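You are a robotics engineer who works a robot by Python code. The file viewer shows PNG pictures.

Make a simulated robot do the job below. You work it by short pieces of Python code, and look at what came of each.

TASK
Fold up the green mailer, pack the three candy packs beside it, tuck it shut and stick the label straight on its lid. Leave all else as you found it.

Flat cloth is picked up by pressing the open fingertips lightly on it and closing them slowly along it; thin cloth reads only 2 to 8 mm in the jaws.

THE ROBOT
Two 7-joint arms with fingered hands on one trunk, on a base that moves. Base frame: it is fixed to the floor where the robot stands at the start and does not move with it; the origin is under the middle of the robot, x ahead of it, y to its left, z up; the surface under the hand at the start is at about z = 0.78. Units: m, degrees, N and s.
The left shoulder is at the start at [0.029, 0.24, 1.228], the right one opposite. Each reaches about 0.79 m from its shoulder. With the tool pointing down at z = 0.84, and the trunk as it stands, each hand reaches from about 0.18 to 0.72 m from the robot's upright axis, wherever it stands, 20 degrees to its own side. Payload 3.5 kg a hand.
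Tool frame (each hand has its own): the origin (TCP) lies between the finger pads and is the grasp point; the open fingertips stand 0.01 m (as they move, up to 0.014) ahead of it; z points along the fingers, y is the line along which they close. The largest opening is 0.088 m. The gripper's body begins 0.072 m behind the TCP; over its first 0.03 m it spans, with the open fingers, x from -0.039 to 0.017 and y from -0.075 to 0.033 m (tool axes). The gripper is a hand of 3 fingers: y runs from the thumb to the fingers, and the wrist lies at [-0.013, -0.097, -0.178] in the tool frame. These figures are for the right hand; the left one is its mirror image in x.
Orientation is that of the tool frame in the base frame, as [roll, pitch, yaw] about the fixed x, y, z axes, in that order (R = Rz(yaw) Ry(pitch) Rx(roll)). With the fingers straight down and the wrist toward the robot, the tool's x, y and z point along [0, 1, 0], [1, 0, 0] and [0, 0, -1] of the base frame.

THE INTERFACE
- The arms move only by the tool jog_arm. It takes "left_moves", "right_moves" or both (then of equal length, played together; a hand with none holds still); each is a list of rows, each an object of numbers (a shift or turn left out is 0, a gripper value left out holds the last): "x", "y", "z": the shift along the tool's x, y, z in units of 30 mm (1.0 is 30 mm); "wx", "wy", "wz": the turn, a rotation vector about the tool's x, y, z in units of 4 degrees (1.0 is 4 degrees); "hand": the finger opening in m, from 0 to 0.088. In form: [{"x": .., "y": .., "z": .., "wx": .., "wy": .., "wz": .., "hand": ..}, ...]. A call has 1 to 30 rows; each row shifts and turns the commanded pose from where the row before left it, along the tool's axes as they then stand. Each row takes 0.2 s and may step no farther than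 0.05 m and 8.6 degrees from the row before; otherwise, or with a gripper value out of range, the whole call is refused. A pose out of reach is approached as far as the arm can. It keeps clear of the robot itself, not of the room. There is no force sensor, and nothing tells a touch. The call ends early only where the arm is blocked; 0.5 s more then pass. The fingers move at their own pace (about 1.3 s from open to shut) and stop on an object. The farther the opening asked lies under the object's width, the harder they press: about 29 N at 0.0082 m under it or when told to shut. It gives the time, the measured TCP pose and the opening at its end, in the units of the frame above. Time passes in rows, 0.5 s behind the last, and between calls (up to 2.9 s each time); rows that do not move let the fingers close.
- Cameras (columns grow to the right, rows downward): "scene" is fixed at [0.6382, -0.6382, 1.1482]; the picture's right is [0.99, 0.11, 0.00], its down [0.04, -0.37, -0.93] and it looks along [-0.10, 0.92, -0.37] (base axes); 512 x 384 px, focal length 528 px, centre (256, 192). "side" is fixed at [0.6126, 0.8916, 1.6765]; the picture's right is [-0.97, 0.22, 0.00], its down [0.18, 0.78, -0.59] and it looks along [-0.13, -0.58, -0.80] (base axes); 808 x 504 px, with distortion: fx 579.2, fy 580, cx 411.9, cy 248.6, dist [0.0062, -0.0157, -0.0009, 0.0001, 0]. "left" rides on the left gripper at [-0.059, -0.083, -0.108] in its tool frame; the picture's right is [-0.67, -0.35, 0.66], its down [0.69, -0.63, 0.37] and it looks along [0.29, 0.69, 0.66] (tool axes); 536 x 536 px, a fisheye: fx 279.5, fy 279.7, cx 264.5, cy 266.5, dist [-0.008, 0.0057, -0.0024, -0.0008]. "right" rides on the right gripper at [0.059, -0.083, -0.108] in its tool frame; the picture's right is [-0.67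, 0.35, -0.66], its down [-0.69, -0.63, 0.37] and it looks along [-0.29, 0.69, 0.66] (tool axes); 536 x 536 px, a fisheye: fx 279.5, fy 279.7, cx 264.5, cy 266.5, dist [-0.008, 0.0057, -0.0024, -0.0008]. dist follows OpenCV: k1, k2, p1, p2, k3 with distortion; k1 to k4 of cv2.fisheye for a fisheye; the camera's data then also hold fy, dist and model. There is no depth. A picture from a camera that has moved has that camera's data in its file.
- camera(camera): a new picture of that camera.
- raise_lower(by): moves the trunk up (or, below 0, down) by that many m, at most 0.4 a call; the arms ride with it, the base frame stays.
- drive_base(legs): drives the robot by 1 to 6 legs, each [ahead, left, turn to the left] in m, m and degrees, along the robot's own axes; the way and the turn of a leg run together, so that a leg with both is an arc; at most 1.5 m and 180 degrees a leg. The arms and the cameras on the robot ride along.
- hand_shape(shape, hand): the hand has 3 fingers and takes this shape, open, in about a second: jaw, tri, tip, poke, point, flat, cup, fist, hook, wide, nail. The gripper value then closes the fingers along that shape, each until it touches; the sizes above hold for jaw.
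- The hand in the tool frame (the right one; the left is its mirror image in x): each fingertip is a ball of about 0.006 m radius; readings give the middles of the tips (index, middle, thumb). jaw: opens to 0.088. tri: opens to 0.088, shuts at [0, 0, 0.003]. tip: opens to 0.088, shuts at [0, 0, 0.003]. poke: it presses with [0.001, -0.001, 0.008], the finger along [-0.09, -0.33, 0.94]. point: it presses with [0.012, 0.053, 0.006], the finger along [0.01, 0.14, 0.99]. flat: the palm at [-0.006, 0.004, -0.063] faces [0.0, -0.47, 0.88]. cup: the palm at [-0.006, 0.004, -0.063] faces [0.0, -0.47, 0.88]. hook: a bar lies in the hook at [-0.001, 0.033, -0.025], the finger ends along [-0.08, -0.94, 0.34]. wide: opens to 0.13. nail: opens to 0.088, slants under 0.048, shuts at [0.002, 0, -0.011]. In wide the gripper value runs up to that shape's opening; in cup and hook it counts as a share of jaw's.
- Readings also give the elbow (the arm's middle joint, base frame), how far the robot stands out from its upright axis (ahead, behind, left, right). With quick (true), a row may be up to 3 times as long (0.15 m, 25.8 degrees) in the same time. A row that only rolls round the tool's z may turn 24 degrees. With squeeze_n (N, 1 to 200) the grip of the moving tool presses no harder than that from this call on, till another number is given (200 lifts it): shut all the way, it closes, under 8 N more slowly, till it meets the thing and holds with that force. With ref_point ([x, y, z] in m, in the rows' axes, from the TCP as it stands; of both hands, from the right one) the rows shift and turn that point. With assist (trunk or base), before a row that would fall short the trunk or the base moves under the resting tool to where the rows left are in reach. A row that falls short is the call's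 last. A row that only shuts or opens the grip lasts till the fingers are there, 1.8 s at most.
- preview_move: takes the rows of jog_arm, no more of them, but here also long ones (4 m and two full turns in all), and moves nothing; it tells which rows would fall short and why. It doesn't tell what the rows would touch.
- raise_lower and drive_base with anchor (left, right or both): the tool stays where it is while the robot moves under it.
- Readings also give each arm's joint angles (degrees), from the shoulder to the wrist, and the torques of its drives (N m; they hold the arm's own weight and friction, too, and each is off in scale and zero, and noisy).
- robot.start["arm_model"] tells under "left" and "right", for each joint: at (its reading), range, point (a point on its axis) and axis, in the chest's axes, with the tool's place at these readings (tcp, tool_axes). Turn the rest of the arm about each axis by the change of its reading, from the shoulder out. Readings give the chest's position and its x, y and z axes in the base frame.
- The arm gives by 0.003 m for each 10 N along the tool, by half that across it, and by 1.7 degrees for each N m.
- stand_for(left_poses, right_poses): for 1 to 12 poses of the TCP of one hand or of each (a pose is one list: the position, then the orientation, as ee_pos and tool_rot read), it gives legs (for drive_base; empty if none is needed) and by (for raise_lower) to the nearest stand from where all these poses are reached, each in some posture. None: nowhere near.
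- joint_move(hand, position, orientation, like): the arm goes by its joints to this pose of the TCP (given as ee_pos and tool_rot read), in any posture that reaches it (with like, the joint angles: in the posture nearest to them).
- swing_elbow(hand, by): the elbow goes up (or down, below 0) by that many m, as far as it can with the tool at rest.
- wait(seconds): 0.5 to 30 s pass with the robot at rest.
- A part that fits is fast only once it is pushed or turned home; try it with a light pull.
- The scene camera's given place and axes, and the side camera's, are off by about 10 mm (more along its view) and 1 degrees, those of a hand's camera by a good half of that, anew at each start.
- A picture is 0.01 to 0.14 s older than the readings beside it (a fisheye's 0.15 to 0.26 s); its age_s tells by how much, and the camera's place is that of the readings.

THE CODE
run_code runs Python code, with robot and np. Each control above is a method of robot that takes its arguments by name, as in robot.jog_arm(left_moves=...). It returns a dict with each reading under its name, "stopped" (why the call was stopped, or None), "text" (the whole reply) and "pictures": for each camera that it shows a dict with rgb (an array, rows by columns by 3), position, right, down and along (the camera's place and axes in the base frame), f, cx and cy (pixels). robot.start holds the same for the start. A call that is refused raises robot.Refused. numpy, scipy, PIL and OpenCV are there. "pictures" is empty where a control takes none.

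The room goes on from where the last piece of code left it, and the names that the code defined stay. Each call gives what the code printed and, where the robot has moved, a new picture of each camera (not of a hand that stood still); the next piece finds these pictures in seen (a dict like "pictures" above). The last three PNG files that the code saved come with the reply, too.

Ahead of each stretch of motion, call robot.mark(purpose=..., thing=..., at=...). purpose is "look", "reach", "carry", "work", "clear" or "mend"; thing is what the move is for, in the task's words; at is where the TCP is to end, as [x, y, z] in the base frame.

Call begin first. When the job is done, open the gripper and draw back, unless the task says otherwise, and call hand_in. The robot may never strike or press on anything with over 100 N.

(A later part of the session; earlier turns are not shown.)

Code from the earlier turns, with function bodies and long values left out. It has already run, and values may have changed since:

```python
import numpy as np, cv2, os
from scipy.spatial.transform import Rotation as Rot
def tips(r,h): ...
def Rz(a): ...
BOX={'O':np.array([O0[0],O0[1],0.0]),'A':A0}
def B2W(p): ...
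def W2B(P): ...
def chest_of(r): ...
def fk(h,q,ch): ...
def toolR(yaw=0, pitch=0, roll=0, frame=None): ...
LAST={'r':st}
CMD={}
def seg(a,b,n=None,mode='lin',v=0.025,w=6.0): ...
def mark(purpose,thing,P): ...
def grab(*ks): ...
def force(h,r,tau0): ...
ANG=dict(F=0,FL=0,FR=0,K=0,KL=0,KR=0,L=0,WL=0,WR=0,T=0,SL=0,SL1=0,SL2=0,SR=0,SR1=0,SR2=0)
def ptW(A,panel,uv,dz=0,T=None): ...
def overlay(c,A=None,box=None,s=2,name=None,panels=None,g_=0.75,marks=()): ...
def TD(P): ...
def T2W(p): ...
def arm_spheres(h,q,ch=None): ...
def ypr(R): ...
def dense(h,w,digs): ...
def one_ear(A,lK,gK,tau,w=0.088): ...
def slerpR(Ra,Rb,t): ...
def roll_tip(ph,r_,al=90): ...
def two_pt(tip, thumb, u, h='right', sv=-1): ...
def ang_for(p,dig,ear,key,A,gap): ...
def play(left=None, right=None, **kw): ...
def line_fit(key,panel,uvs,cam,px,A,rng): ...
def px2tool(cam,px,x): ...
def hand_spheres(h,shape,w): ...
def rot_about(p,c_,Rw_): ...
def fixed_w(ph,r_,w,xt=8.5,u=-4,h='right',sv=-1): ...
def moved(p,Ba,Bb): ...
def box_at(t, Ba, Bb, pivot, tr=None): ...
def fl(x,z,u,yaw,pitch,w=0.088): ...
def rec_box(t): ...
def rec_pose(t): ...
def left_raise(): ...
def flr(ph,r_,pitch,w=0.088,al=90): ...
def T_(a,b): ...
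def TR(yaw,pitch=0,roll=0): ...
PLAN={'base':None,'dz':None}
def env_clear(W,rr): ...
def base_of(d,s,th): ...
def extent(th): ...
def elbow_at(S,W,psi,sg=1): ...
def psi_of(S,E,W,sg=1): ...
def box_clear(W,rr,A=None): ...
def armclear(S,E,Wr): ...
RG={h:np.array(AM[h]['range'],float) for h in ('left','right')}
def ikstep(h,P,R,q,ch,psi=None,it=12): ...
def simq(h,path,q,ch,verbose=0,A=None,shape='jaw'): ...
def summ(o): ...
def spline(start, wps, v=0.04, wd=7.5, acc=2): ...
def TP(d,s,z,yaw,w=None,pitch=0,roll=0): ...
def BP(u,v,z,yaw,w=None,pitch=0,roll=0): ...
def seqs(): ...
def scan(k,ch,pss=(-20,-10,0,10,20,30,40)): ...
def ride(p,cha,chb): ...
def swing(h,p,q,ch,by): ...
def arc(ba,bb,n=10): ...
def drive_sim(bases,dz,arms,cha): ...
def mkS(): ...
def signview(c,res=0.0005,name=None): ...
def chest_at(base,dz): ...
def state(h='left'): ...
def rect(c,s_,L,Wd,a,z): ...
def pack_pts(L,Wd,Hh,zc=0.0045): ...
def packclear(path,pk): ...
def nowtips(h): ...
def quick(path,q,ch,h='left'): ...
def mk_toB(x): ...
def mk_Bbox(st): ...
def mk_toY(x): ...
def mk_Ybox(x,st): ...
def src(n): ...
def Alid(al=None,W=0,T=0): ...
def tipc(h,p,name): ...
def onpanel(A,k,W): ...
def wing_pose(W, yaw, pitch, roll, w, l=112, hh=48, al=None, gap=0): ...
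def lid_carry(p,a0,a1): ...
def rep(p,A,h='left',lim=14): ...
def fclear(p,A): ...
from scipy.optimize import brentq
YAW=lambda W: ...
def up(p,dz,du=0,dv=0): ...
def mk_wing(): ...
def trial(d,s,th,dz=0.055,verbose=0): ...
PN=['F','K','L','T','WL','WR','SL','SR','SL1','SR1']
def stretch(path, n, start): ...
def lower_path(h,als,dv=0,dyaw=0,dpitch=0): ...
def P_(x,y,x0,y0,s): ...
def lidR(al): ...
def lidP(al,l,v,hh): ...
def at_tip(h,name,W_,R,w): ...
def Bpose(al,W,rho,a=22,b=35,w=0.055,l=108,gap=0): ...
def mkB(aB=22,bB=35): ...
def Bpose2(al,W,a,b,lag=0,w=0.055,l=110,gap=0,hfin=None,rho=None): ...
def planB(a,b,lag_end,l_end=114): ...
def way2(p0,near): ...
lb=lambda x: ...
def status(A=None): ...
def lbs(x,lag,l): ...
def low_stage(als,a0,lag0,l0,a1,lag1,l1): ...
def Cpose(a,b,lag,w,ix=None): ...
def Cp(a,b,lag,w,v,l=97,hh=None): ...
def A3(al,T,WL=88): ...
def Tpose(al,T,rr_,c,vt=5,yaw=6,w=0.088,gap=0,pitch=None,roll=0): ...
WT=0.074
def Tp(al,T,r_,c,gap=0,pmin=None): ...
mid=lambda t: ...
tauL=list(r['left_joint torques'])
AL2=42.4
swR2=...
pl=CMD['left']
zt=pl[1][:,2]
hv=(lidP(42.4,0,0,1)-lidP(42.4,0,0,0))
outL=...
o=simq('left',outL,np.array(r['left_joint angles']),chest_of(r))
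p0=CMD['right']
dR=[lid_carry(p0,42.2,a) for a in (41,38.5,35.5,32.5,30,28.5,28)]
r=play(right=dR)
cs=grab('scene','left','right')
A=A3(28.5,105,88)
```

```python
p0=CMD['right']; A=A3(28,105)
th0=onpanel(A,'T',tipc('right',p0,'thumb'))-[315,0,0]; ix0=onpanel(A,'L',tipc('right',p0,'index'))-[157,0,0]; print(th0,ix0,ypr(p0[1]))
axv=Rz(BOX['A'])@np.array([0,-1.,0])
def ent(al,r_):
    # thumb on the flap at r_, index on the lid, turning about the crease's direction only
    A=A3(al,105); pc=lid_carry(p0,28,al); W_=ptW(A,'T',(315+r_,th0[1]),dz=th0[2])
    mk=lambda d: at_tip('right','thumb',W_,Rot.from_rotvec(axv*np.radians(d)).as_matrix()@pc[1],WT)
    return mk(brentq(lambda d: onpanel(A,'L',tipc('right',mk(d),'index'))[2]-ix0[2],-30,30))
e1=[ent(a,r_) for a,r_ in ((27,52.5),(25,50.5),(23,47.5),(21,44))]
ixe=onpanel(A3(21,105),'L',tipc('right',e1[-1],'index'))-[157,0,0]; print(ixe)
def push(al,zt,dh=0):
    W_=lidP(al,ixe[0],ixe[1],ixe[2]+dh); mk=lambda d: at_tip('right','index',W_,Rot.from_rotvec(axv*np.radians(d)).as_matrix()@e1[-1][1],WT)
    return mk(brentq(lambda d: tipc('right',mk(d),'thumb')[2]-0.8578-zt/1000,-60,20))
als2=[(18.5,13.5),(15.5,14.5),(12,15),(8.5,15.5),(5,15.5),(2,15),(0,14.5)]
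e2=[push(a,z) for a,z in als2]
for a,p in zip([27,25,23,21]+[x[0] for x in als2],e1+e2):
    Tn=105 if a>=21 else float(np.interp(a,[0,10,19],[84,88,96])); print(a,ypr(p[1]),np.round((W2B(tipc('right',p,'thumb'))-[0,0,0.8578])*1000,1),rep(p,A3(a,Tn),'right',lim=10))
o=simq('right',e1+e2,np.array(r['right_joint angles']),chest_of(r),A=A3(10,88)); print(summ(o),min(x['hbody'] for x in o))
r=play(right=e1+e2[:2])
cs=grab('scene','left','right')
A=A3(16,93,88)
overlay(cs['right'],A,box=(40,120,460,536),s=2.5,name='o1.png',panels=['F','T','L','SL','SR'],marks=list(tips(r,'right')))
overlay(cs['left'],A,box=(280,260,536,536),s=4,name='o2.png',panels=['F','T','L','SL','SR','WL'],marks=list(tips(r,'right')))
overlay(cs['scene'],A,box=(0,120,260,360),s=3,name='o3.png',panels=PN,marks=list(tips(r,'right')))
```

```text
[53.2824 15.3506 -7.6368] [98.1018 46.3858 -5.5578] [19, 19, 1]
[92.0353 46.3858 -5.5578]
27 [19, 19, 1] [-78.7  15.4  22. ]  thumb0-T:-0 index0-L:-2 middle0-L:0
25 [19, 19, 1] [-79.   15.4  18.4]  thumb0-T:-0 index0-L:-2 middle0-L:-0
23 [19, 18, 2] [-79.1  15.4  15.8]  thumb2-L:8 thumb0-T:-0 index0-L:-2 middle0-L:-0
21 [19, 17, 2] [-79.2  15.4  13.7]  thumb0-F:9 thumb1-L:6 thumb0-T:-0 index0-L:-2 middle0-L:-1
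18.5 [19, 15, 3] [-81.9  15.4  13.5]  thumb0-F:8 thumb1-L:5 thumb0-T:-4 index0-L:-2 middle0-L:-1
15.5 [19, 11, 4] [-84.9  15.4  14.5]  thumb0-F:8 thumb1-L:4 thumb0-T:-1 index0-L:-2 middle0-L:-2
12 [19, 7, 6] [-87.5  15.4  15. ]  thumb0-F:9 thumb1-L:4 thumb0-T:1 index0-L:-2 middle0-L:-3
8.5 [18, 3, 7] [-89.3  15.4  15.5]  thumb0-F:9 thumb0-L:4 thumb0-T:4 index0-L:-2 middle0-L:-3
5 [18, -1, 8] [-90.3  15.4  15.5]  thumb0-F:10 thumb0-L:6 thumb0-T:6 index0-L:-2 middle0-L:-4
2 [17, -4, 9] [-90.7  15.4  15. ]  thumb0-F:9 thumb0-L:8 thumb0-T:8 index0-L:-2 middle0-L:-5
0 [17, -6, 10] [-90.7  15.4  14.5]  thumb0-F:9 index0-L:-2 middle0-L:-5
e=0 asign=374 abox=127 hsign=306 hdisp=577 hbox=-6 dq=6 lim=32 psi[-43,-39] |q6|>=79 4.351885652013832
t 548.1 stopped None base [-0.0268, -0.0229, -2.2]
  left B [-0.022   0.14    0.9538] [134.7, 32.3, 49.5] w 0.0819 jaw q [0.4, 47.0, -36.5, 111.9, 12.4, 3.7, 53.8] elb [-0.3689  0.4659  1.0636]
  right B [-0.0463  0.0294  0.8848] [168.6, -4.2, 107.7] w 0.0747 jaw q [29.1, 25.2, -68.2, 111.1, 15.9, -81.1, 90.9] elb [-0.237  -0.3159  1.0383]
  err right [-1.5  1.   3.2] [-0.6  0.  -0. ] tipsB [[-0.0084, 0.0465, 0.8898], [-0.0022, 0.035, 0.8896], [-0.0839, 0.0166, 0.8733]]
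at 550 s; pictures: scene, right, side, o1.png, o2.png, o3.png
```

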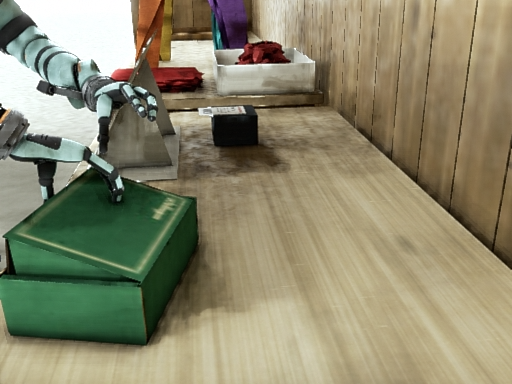

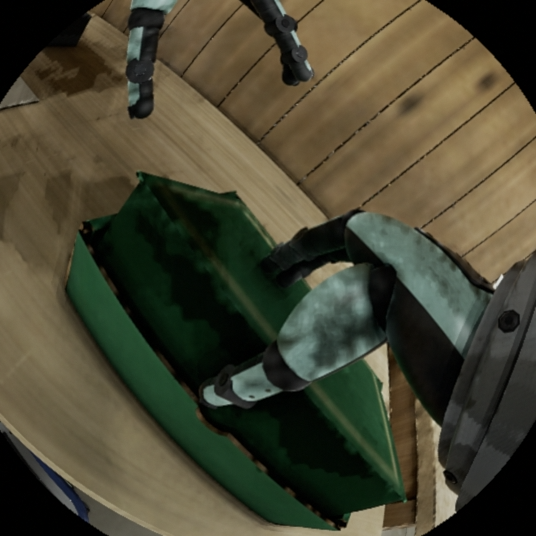

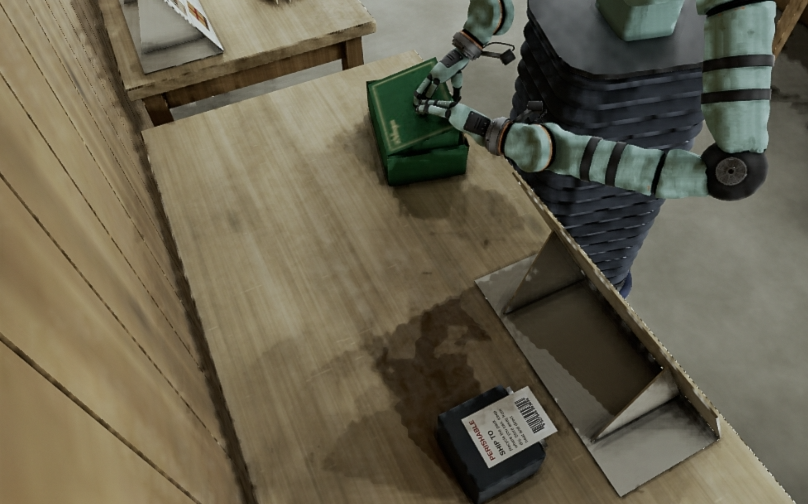

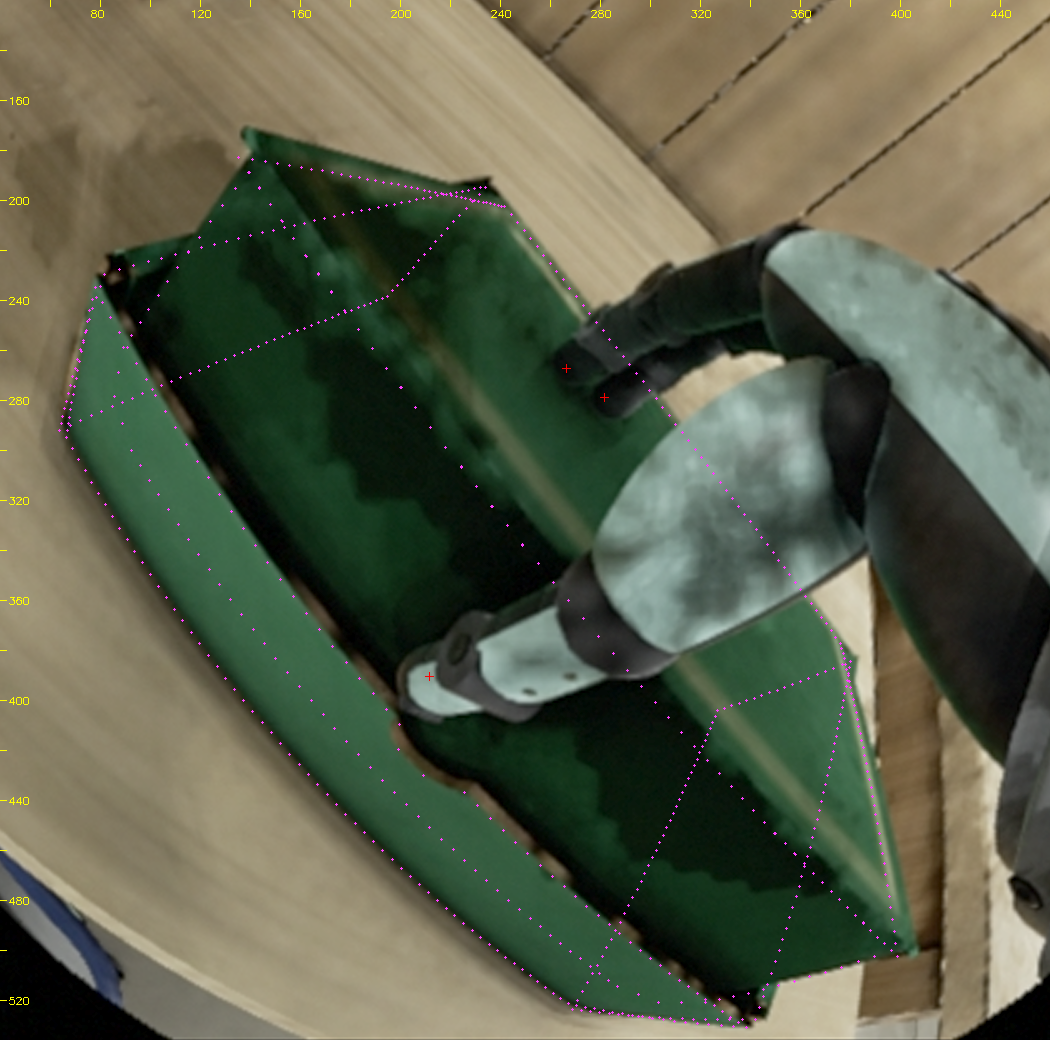

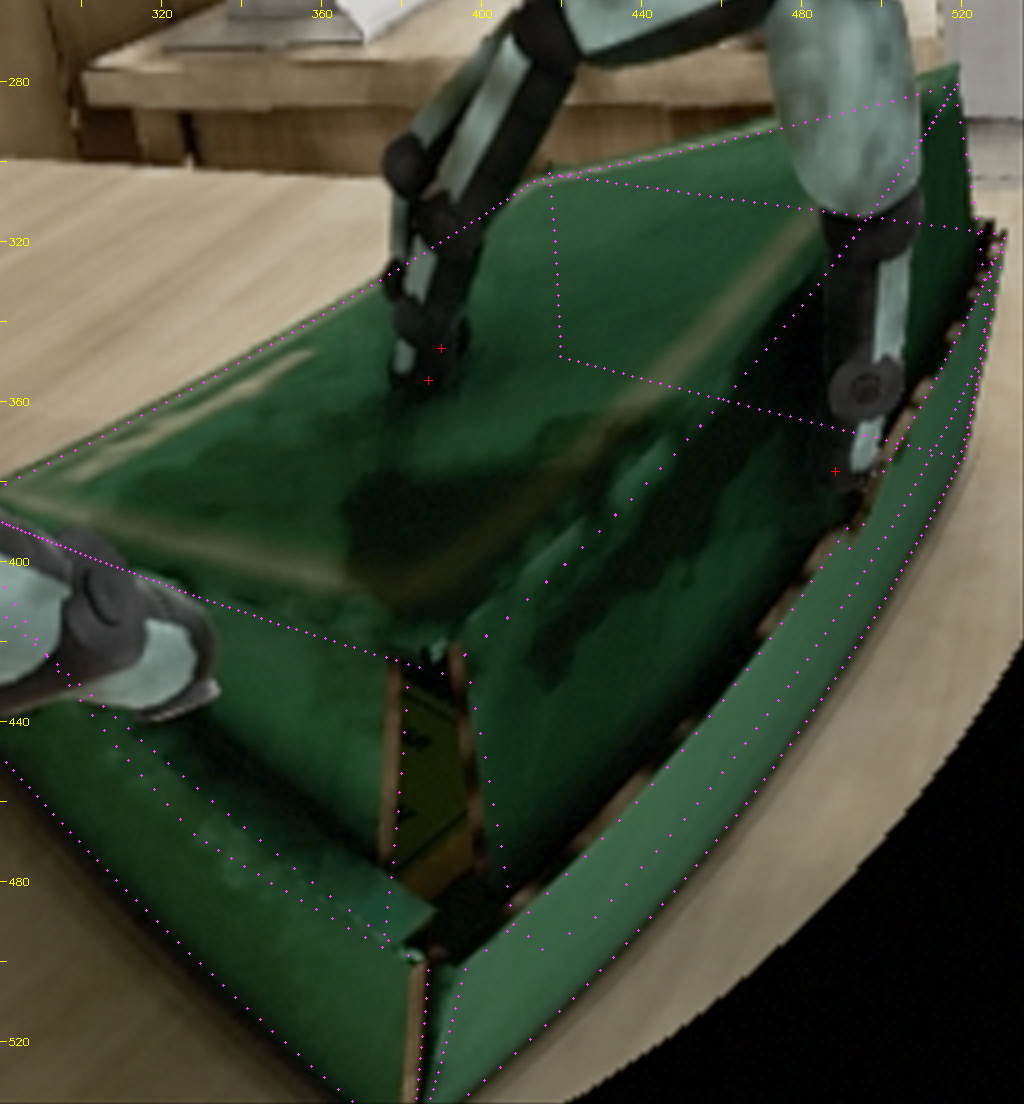

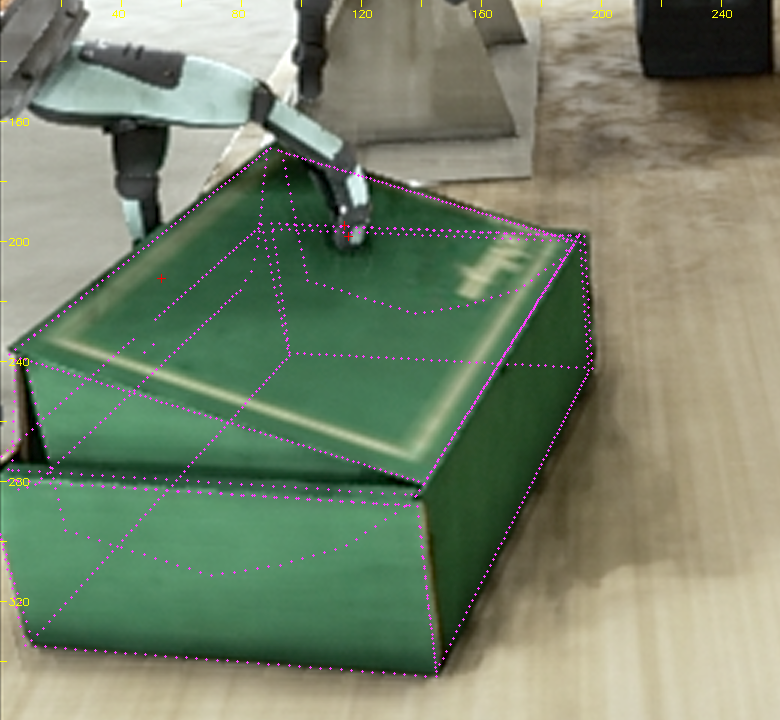

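```python
rest=[up(p,0,-0.0015*min(1,(i+1)/2),0) for i,p in enumerate(e2[2:])]
o=simq('right',rest,np.array(r['right_joint angles']),chest_of(r),A=A3(10,88)); print([round(x['hbody']) for x in o])
mark('work','green mailer lid',rest[-1][0])
r=play(right=rest)
cs=grab('scene','left','right')
A=A3(0,85,88)
overlay(cs['right'],A,box=(40,120,460,536),s=2.5,name='o1.png',panels=['F','L','SL','SR'],marks=list(tips(r,'right')))
overlay(cs['left'],A,box=(260,260,536,536),s=4,name='o2.png',panels=['F','L','SL','SR'],marks=list(tips(r,'right')))
overlay(cs['scene'],A,box=(0,140,260,360),s=4,name='o3.png',panels=['L','SR','K'],marks=list(tips(r,'right')))
```

```text
[35, 46, 57, 65, 69]
t 552.2 stopped None base [-0.0268, -0.0229, -2.2]
  left B [-0.0218  0.1401  0.9536] [134.7, 32.3, 49.5] w 0.0819 jaw q [0.4, 47.1, -36.5, 112.0, 12.4, 3.6, 53.9] elb [-0.3644  0.4699  1.0639]
  right B [-0.05    0.0292  0.8711] [-174.2, -9.7, 105.8] w 0.0744 jaw q [33.9, 24.5, -63.6, 105.8, 41.7, -83.9, 86.5] elb [-0.2087 -0.3053  1.055 ]
  err right [1.2 0.8 2. ] [-0.3 -0.  -0.2] tipsB [[-0.0111, 0.0478, 0.8643], [-0.0062, 0.035, 0.8627], [-0.0913, 0.0153, 0.8727]]
at 554 s; pictures: scene, right, side, o1.png, o2.png, o3.png
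```

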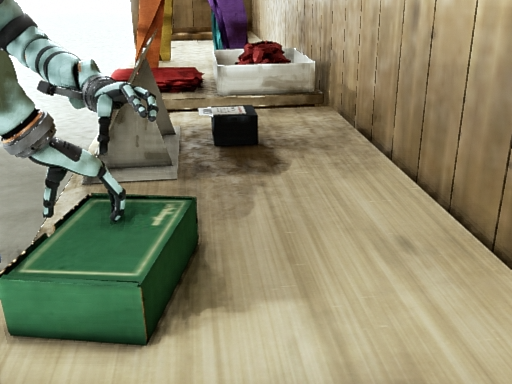

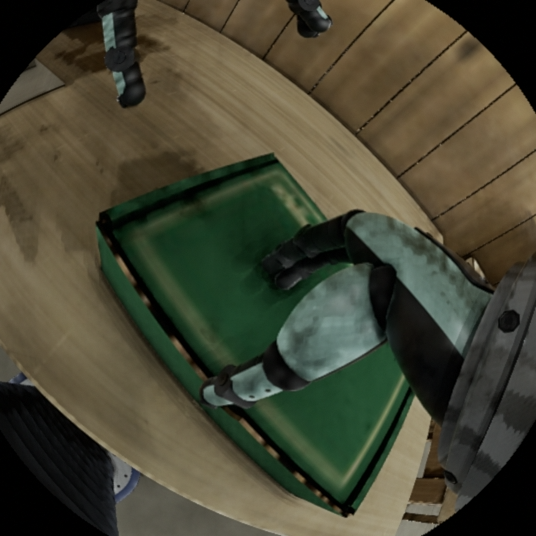

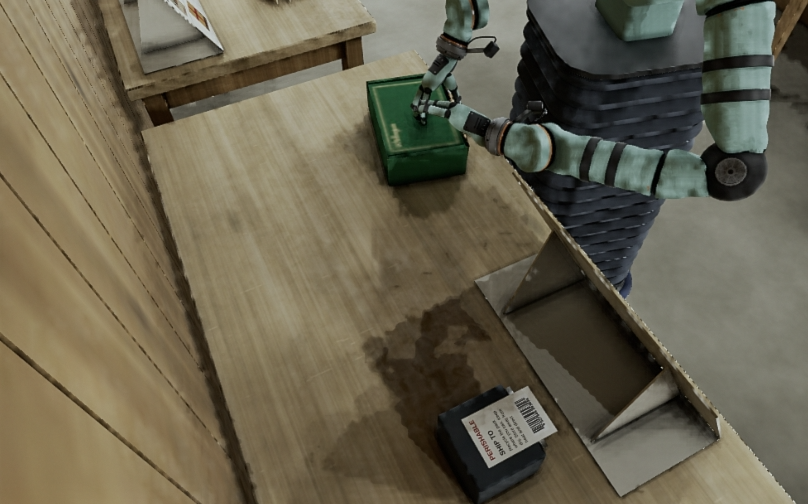

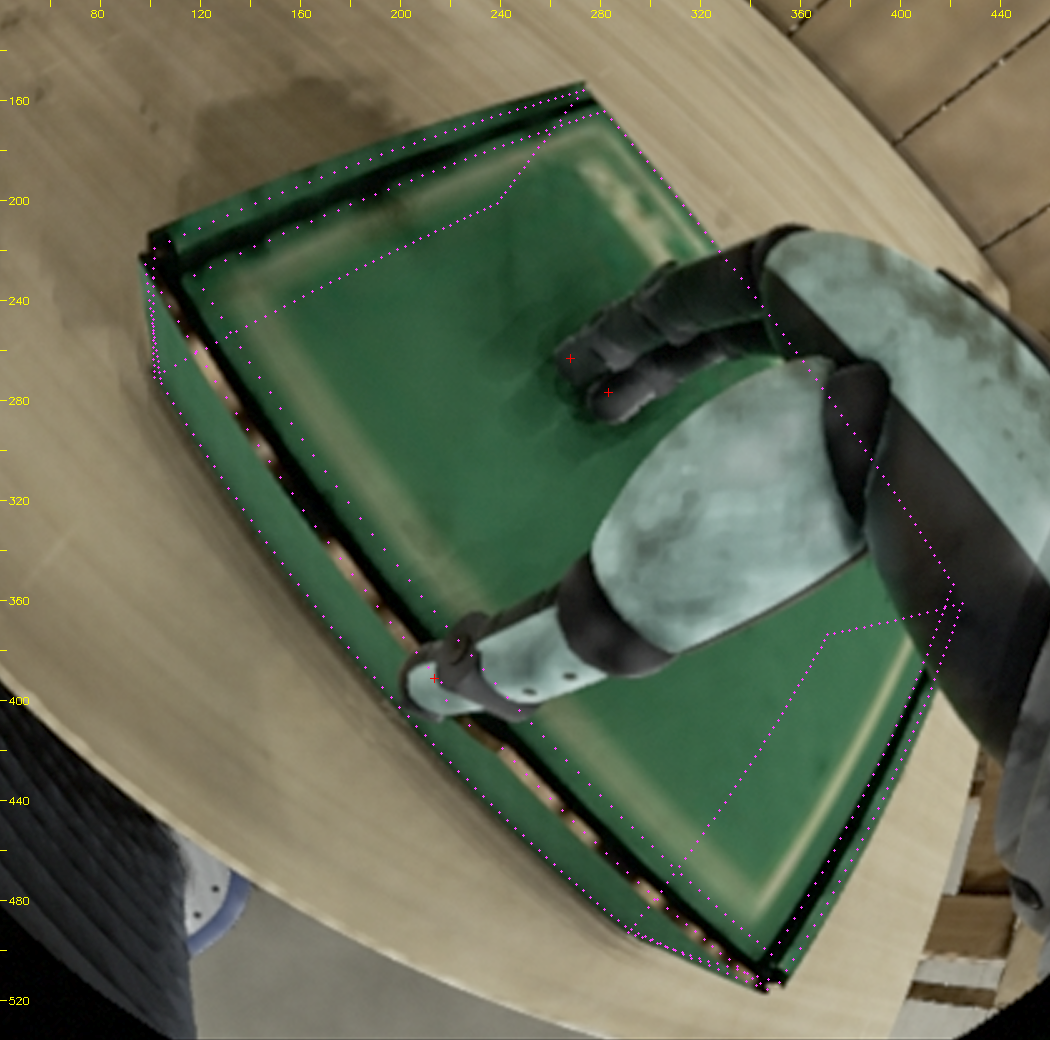

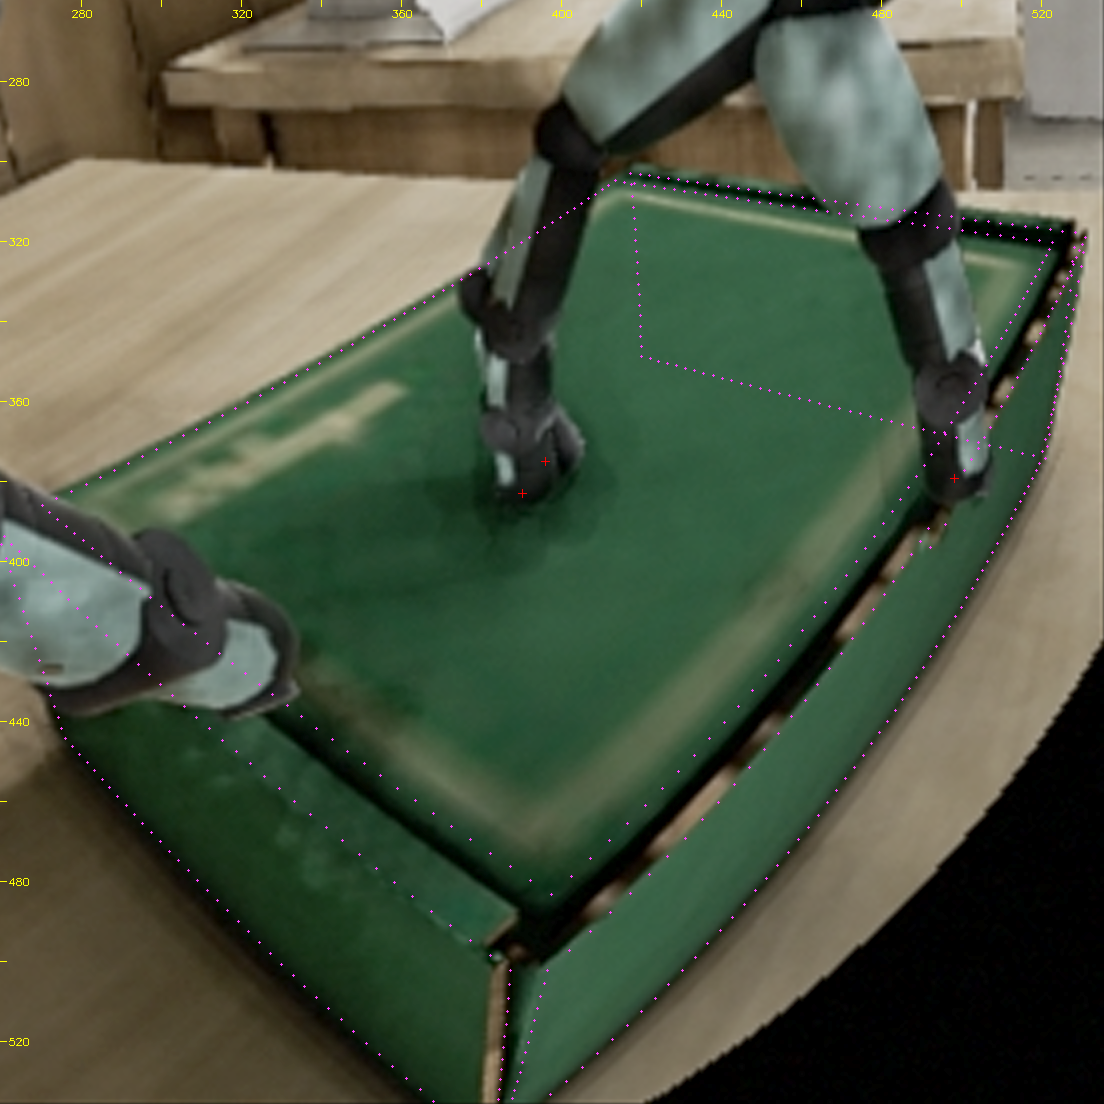

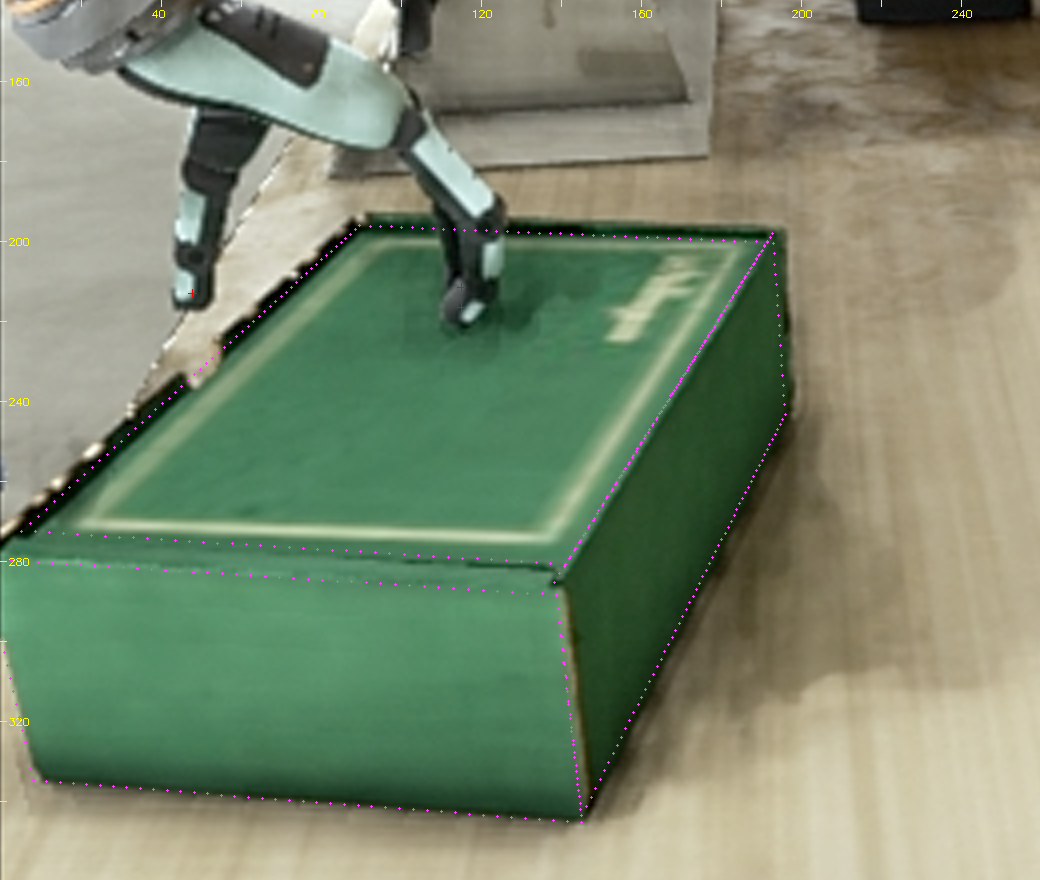

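```python
ANG.update(K=89.6,WL=88,WR=88,T=85); ANG['L']=180-ANG['K']+0.7
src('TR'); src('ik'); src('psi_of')
def UR(tau,head=0,frame=13):   # fingers below, thumb above; tool z points along 'head', tau below level
    return toolR(180+head,-(90-tau),0,frame=frame)
R=UR(50); print(np.round(Rz(-13)@R,2))
pick=[T2W([0.505,0.5305,0.857]),UR(50),0.08]
n,Cn,rr=hand_spheres('left','jaw',0.08); W_=pick[0]+Cn@R.T; e=env_clear(W_,rr); print({k:(n[v.argmin()],round(v.min())) for k,v in e.items()})
rng=np.random.default_rng(0)
def sols(h,p,ch,psis=(-30,0,20,40,60,75)):
    out=[]
    for ps in psis:
        for q5,q6 in ((0,60),(0,-60),(120,-90),(-120,90),(-120,-90),(120,90)):
            q=np.array([80,45,-100,70,q5,q6,0.])
            q,e=ikstep(h,p[0],p[1],q,ch,psi=ps,it=45)
            if e<0.5 and not any(np.abs(q-x[0]).max()<5 for x in out):
                pts=fk(h,q,ch)[2]; Wa,ra=arm_spheres(h,q,ch)
                out.append((q,psi_of(pts[1],pts[3],pts[5],1 if h=='left' else -1),env_clear(Wa,ra)['sign'].min(),np.minimum(q-RG[h][:,0],RG[h][:,1]-q).min()))
    return out
for s_,th,dz in ((-0.016,-15,0.055),(0.1,-15,0.055),(0.1,-15,0.12),(0.2,-15,0.055),(0.2,-15,0.12),(0.3,-15,0.12),(0.1,-35,0.1)):
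    bb=base_of(-0.033,s_,th); ch=chest_at(bb,dz); PLAN.update(base=bb,dz=dz)
    so=sorted(sols('left',pick,ch,psis=(20,45,70)),key=lambda x:-x[2]); print(s_,th,dz)
    for x in so[:5]: print('    ',np.round(x[0]).astype(int),round(x[1]),'sign',round(x[2]),'lim',round(x[3]))
PLAN.update(base=None,dz=None)
```

```text
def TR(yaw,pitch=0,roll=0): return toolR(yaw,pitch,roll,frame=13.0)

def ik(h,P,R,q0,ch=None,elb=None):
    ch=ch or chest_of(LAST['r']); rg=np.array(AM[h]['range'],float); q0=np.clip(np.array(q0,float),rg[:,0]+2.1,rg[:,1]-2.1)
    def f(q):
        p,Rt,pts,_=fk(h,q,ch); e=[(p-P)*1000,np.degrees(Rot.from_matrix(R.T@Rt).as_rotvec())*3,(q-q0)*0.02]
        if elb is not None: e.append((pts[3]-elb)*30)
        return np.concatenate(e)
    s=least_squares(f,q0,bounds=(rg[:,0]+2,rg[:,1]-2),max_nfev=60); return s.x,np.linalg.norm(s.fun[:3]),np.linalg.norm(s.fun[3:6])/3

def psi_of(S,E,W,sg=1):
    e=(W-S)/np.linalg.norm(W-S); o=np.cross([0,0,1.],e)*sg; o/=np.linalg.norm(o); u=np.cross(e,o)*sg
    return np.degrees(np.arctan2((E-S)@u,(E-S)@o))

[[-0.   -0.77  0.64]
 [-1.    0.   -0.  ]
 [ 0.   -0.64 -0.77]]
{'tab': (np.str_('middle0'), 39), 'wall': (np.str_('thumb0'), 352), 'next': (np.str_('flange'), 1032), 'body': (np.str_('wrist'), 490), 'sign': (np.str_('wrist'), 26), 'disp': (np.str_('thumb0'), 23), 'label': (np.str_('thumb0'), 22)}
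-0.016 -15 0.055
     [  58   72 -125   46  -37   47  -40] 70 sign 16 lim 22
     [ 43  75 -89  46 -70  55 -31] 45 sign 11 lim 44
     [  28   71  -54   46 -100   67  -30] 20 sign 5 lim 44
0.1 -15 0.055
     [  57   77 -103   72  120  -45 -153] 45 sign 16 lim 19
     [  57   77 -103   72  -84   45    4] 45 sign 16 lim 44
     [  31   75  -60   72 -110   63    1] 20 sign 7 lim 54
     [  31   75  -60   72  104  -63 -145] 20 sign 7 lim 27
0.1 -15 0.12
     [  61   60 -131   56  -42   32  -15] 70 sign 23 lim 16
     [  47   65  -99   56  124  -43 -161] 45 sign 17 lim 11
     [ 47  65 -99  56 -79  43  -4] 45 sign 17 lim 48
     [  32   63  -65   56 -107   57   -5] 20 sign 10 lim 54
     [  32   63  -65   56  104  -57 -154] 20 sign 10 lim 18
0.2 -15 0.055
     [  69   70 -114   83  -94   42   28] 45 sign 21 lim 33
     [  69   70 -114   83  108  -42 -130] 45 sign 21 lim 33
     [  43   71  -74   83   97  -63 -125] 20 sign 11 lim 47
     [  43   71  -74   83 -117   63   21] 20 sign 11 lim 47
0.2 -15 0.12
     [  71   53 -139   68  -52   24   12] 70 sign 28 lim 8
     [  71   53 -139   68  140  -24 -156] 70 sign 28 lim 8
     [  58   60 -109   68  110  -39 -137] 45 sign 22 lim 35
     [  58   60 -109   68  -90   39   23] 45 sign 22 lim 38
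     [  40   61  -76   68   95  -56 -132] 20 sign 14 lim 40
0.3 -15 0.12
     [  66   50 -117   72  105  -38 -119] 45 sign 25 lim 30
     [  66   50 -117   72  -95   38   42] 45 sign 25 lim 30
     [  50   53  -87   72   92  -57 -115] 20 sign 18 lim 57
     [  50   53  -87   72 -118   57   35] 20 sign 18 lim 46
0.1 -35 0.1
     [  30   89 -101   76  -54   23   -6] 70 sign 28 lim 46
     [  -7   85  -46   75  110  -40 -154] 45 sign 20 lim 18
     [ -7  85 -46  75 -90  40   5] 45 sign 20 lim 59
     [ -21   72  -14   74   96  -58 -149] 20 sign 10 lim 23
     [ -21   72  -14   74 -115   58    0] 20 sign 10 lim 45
at 554 s; pictures: none, as the robot has not moved
```

```python
p0=CMD['right']; waitR=BP(0.02,-0.135,0.955,70,0.040,6,0)
relR=spline(p0,[up(p0,0.012),BP(-0.04,0.0,0.915,28,0.068,-3,8),waitR],v=0.03,wd=7)
o=simq('right',relR,np.array(r['right_joint angles']),chest_of(r),verbose=2); print(summ(o),min(x['hbody'] for x in o))
mark('clear','green mailer lid',waitR[0])
r=play(right=relR)
cs=grab('scene','left','right')
A=dict(ANG); A['L']=180-A['K']
overlay(cs['left'],A,box=(260,260,536,536),s=4,name='o2.png',panels=['F','L','SL','SR'])
overlay(cs['scene'],A,box=(0,140,260,360),s=4,name='o3.png',panels=['L','SR','K'])
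```

```text
0 [ 0.315 -0.094  0.88 ] [34, 25, -63, 107, 43, -85, 87] e=0 psi=-39 asign=376 abox=165 hsign=310 hdisp=577 hbox=9 htab=85 dq=1
2 [ 0.319 -0.127  0.916] [38, 34, -62, 113, 50, -79, 74] e=0 psi=-30 asign=421 abox=196 hsign=361 hdisp=604 hbox=48 htab=124 dq=8
4 [ 0.326 -0.169  0.936] [42, 45, -62, 115, 58, -64, 52] e=0 psi=-19 asign=476 abox=211 hsign=395 hdisp=642 hbox=70 htab=146 dq=11
6 [ 0.333 -0.215  0.949] [46, 54, -64, 112, 72, -49, 23] e=0 psi=-8 asign=532 abox=228 hsign=435 hdisp=685 hbox=82 htab=159 dq=16
8 [ 0.342 -0.26   0.955] [48, 60, -65, 105, 96, -42, -12] e=0 psi=-1 asign=585 abox=246 hsign=478 hdisp=727 hbox=91 htab=163 dq=17
9 [ 0.343 -0.27   0.955] [48, 61, -64, 103, 102, -43, -20] e=0 psi=-1 asign=596 abox=250 hsign=487 hdisp=736 hbox=92 htab=163 dq=8
e=0 asign=376 abox=165 hsign=310 hdisp=577 hbox=9 dq=19 lim=29 psi[-39,-1] |q6|>=42 68.54703510657903
t 557.1 stopped None base [-0.0268, -0.0229, -2.2]
  left B [-0.0222  0.1392  0.9528] [134.7, 32.3, 49.7] w 0.0819 jaw q [0.3, 47.1, -36.5, 112.1, 12.4, 3.6, 53.8] elb [-0.3677  0.4696  1.0659]
  right B [ 0.0204 -0.1365  0.9541] [173.9, 0.1, 158.7] w 0.0392 jaw q [46.8, 60.8, -62.9, 103.9, 101.7, -43.9, -19.6] elb [-0.2033 -0.4462  1.1938]
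  err right [ 0.4 -1.5 -0.9] [-0.1 -0.1 -0.1] tipsB [[0.0236, -0.1118, 0.954], [0.0378, -0.1157, 0.9537], [0.0111, -0.161, 0.9482]]
at 559 s; pictures: scene, right, side, o2.png, o3.png
```

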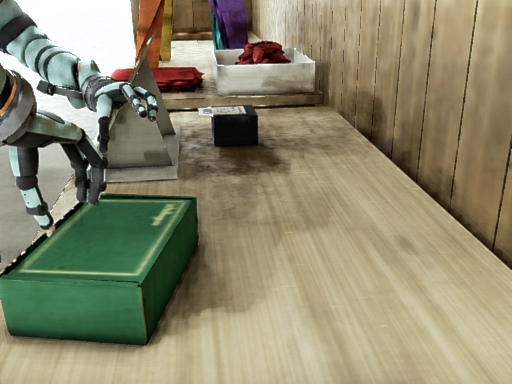

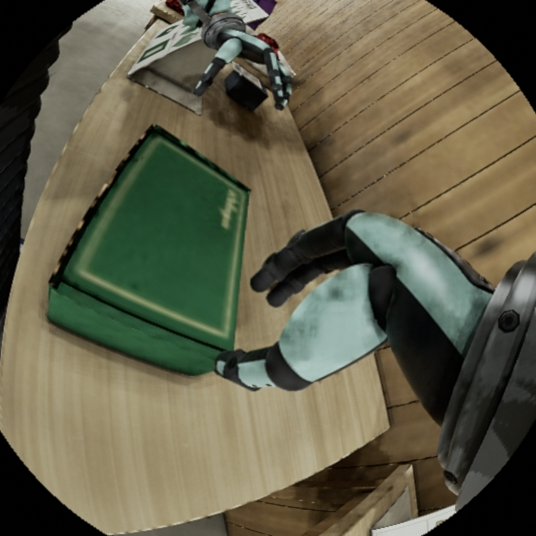

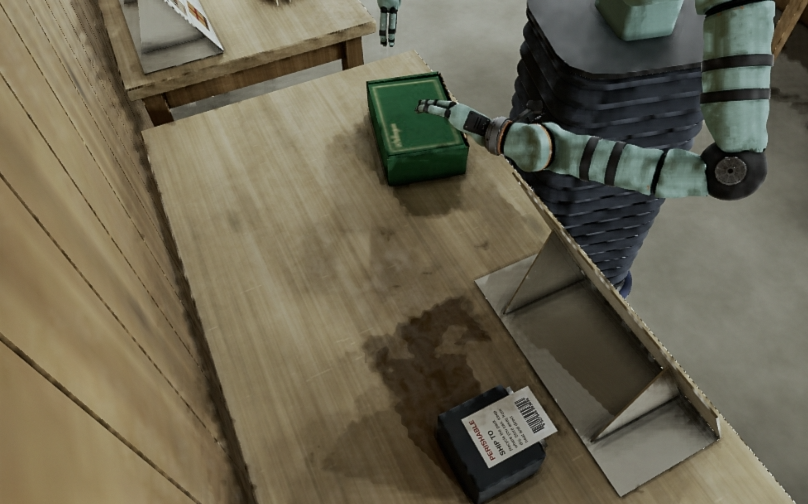

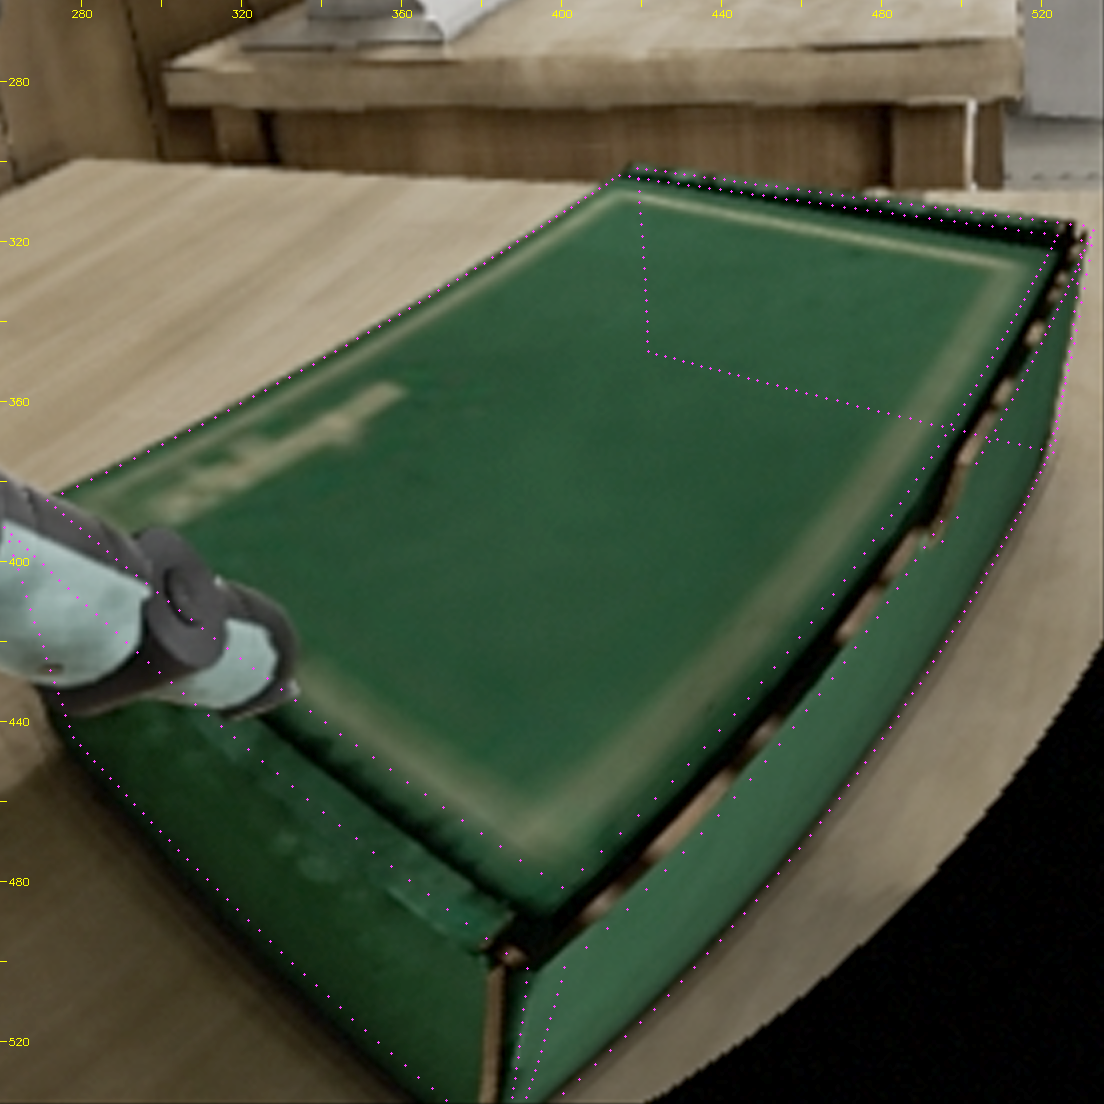

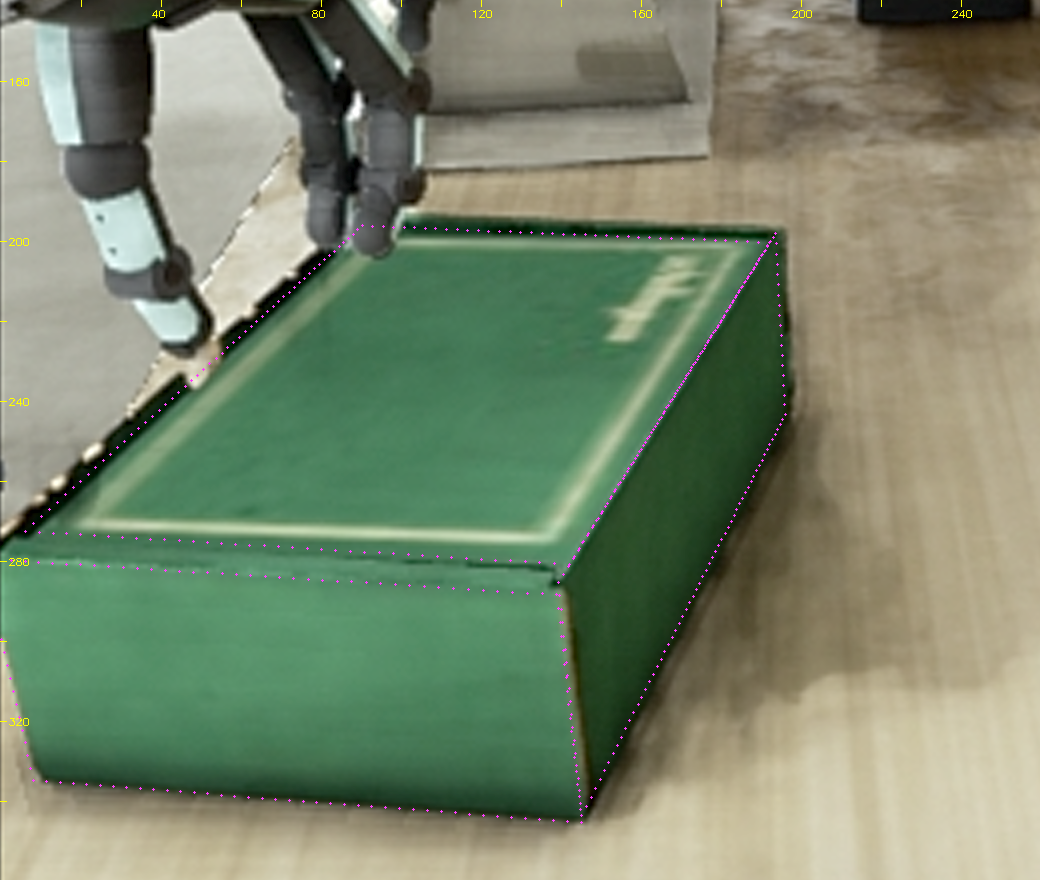

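```python
r=LAST['r']; cha=chest_of(r); qL=np.array(r['left_joint angles']); p0=CMD['left']; print(np.round(TD(p0[0]),3))
TAU=52
def mk_toLabel(k=0):
    pre=[T2W([0.510,0.5305,0.945]),UR(TAU),0.080]
    Rm=TR(-100,-8,0)
    m1=lambda t: seg(p0,[p0[0],Rm,0.08],n=20)[max(0,int(t*20)-1)][1]; m2=lambda t: seg([p0[0],Rm,0.08],pre,n=20)[max(0,int(t*20)-1)][1]
    if k==0: wp=[[T2W([0.405,0.005,1.02]),m1(0.4),0.088],[T2W([0.46,0.05,1.06]),m1(1.0),0.088],[T2W([0.515,0.20,1.06]),m2(0.5),0.084],[T2W([0.52,0.42,1.01]),m2(0.95),0.08],[T2W([0.513,0.515,0.975]),m2(1),0.08],pre]
    if k==1: wp=[[T2W([0.42,0.0,1.01]),m1(0.5),0.088],[T2W([0.48,0.02,1.04]),m2(0.15),0.088],[T2W([0.53,0.16,1.05]),m2(0.7),0.084],[T2W([0.525,0.42,1.01]),m2(1),0.08],[T2W([0.513,0.515,0.975]),m2(1),0.08],pre]
    return spline(p0,wp,v=0.042,wd=7.6),pre
for k in (0,1):
    pa,preL=mk_toLabel(k); pick=[T2W([0.505,0.5305,0.857]),UR(TAU),0.08]
    o=simq('left',pa+seg(preL,pick,n=4),qL,cha,verbose=2); print(len(pa),summ(o),min(x['hbody'] for x in o))
```

```text
[0.371 0.007 0.954]
0 [0.374 0.006 0.961] [4, 50, -39, 113, 13, 3, 55] e=0 psi=-23 asign=46 abox=193 hsign=42 hdisp=341 hbox=72 htab=143 dq=3
2 [0.388 0.005 0.991] [22, 64, -52, 116, 18, -1, 61] e=0 psi=-5 asign=38 abox=234 hsign=39 hdisp=352 hbox=107 htab=176 dq=11
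4 [0.403 0.005 1.017] [55, 73, -81, 116, 22, 2, 64] e=0 psi=15 asign=63 abox=279 hsign=62 hdisp=376 hbox=141 htab=207 dq=18
6 [0.418 0.009 1.035] [89, 70, -114, 111, 18, 12, 69] e=0 psi=34 asign=114 abox=316 hsign=111 hdisp=408 hbox=170 htab=232 dq=16
8 [0.436 0.021 1.05 ] [109, 61, -134, 105, 9, 23, 74] e=0 psi=48 asign=165 abox=349 hsign=152 hdisp=443 hbox=190 htab=255 dq=8
10 [0.452 0.039 1.059] [115, 56, -139, 99, -11, 34, 82] e=0 psi=54 asign=206 abox=372 hsign=162 hdisp=433 hbox=192 htab=267 dq=15
12 [0.469 0.066 1.06 ] [117, 53, -142, 94, -20, 43, 75] e=0 psi=58 asign=223 abox=384 hsign=157 hdisp=413 hbox=192 htab=262 dq=6
14 [0.49  0.118 1.06 ] [116, 56, -143, 90, -31, 52, 61] e=0 psi=57 asign=220 abox=404 hsign=145 hdisp=375 hbox=210 htab=259 dq=7
16 [0.51  0.182 1.06 ] [114, 62, -143, 87, -43, 59, 45] e=0 psi=55 asign=215 abox=430 hsign=122 hdisp=333 hbox=249 htab=254 dq=8
18 [0.522 0.253 1.054] [112, 69, -142, 86, -54, 63, 30] e=0 psi=52 asign=207 abox=457 hsign=75 hdisp=288 hbox=303 htab=245 dq=8
20 [0.523 0.338 1.034] [108, 77, -143, 84, -63, 61, 13] e=0 psi=51 asign=182 abox=485 hsign=65 hdisp=205 hbox=370 htab=221 dq=9
22 [0.52  0.423 1.009] [101, 84, -143, 80, -66, 57, -6] e=0 psi=53 asign=150 abox=519 hsign=55 hdisp=132 hbox=445 htab=194 dq=10
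24 [0.514 0.505 0.982] [88, 85, -138, 66, -57, 57, -27] e=0 psi=58 asign=121 abox=514 hsign=53 hdisp=89 hbox=515 htab=166 dq=10
26 [0.51  0.53  0.945] [76, 82, -133, 58, -50, 55, -35] e=0 psi=63 asign=87 abox=502 hsign=59 hdisp=52 hbox=532 htab=128 dq=4
28 [0.507 0.53  0.901] [67, 77, -129, 52, -44, 52, -37] e=0 psi=67 asign=55 abox=490 hsign=48 hdisp=12 hbox=526 htab=84 dq=4
30 [0.505 0.53  0.857] [58, 70, -125, 43, -39, 51, -41] e=0 psi=70 asign=21 abox=475 hsign=33 hdisp=20 hbox=513 htab=40 dq=5
27 e=0 asign=21 abox=193 hsign=33 hdisp=10 hbox=72 dq=18 lim=4 psi[-23,70] |q6|>=0 80.02194632954306
0 [0.375 0.006 0.958] [4, 50, -39, 112, 13, 3, 55] e=0 psi=-23 asign=45 abox=191 hsign=42 hdisp=340 hbox=70 htab=141 dq=4
2 [0.391 0.003 0.98 ] [22, 62, -53, 114, 17, 0, 60] e=0 psi=-5 asign=32 abox=224 hsign=36 hdisp=346 hbox=96 htab=165 dq=11
4 [0.408 0.001 1.   ] [53, 71, -81, 112, 20, 3, 64] e=0 psi=14 asign=49 abox=263 hsign=54 hdisp=366 hbox=124 htab=189 dq=17
6 [ 0.425 -0.     1.013] [83, 67, -110, 108, 16, 12, 68] e=0 psi=32 asign=104 abox=294 hsign=102 hdisp=397 hbox=147 htab=210 dq=14
8 [0.443 0.001 1.024] [101, 59, -127, 100, 8, 22, 72] e=0 psi=45 asign=154 abox=317 hsign=148 hdisp=431 hbox=166 htab=227 dq=7
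10 [0.462 0.007 1.032] [110, 50, -137, 93, -1, 33, 72] e=0 psi=55 asign=199 abox=336 hsign=160 hdisp=448 hbox=167 htab=244 dq=5
12 [0.477 0.017 1.039] [115, 43, -143, 87, -10, 41, 70] e=0 psi=63 asign=236 abox=348 hsign=176 hdisp=446 hbox=165 htab=242 dq=4
14 [0.491 0.039 1.044] [116, 42, -144, 85, -19, 48, 61] e=0 psi=64 asign=248 abox=360 hsign=174 hdisp=435 hbox=167 htab=242 dq=5
16 [0.508 0.084 1.048] [115, 46, -144, 84, -31, 53, 50] e=0 psi=63 asign=241 abox=376 hsign=165 hdisp=407 hbox=184 htab=241 dq=6
18 [0.525 0.141 1.05 ] [115, 52, -144, 85, -43, 56, 38] e=0 psi=60 asign=226 abox=396 hsign=147 hdisp=370 hbox=219 htab=240 dq=6
20 [0.536 0.207 1.047] [113, 61, -143, 86, -54, 57, 28] e=0 psi=56 asign=207 abox=421 hsign=97 hdisp=316 hbox=268 htab=235 dq=5
22 [0.535 0.292 1.036] [110, 71, -143, 87, -64, 58, 16] e=0 psi=53 asign=186 abox=455 hsign=76 hdisp=234 hbox=336 htab=221 dq=6
24 [0.528 0.382 1.019] [105, 81, -143, 83, -68, 57, 0] e=0 psi=52 asign=161 abox=496 hsign=64 hdisp=157 hbox=412 htab=203 dq=9
26 [0.52  0.466 0.998] [95, 85, -141, 74, -63, 56, -18] e=0 psi=55 asign=137 abox=519 hsign=56 hdisp=108 hbox=485 htab=182 dq=9
28 [0.511 0.524 0.961] [81, 83, -135, 61, -52, 56, -32] e=0 psi=61 asign=101 abox=507 hsign=58 hdisp=68 hbox=529 htab=144 dq=7
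30 [0.509 0.53  0.923] [72, 79, -131, 55, -47, 53, -36] e=0 psi=65 asign=70 abox=496 hsign=51 hdisp=31 hbox=528 htab=106 dq=5
32 [0.506 0.53  0.879] [63, 74, -127, 48, -41, 51, -39] e=0 psi=69 asign=37 abox=483 hsign=40 hdisp=10 hbox=519 htab=62 dq=4
33 [0.505 0.53  0.857] [58, 70, -125, 43, -39, 51, -41] e=0 psi=70 asign=21 abox=475 hsign=33 hdisp=20 hbox=513 htab=40 dq=5
30 e=0 asign=21 abox=191 hsign=33 hdisp=10 hbox=70 dq=17 lim=3 psi[-23,70] |q6|>=0 80.44978447962521
at 559 s; pictures: none, as the robot has not moved
```

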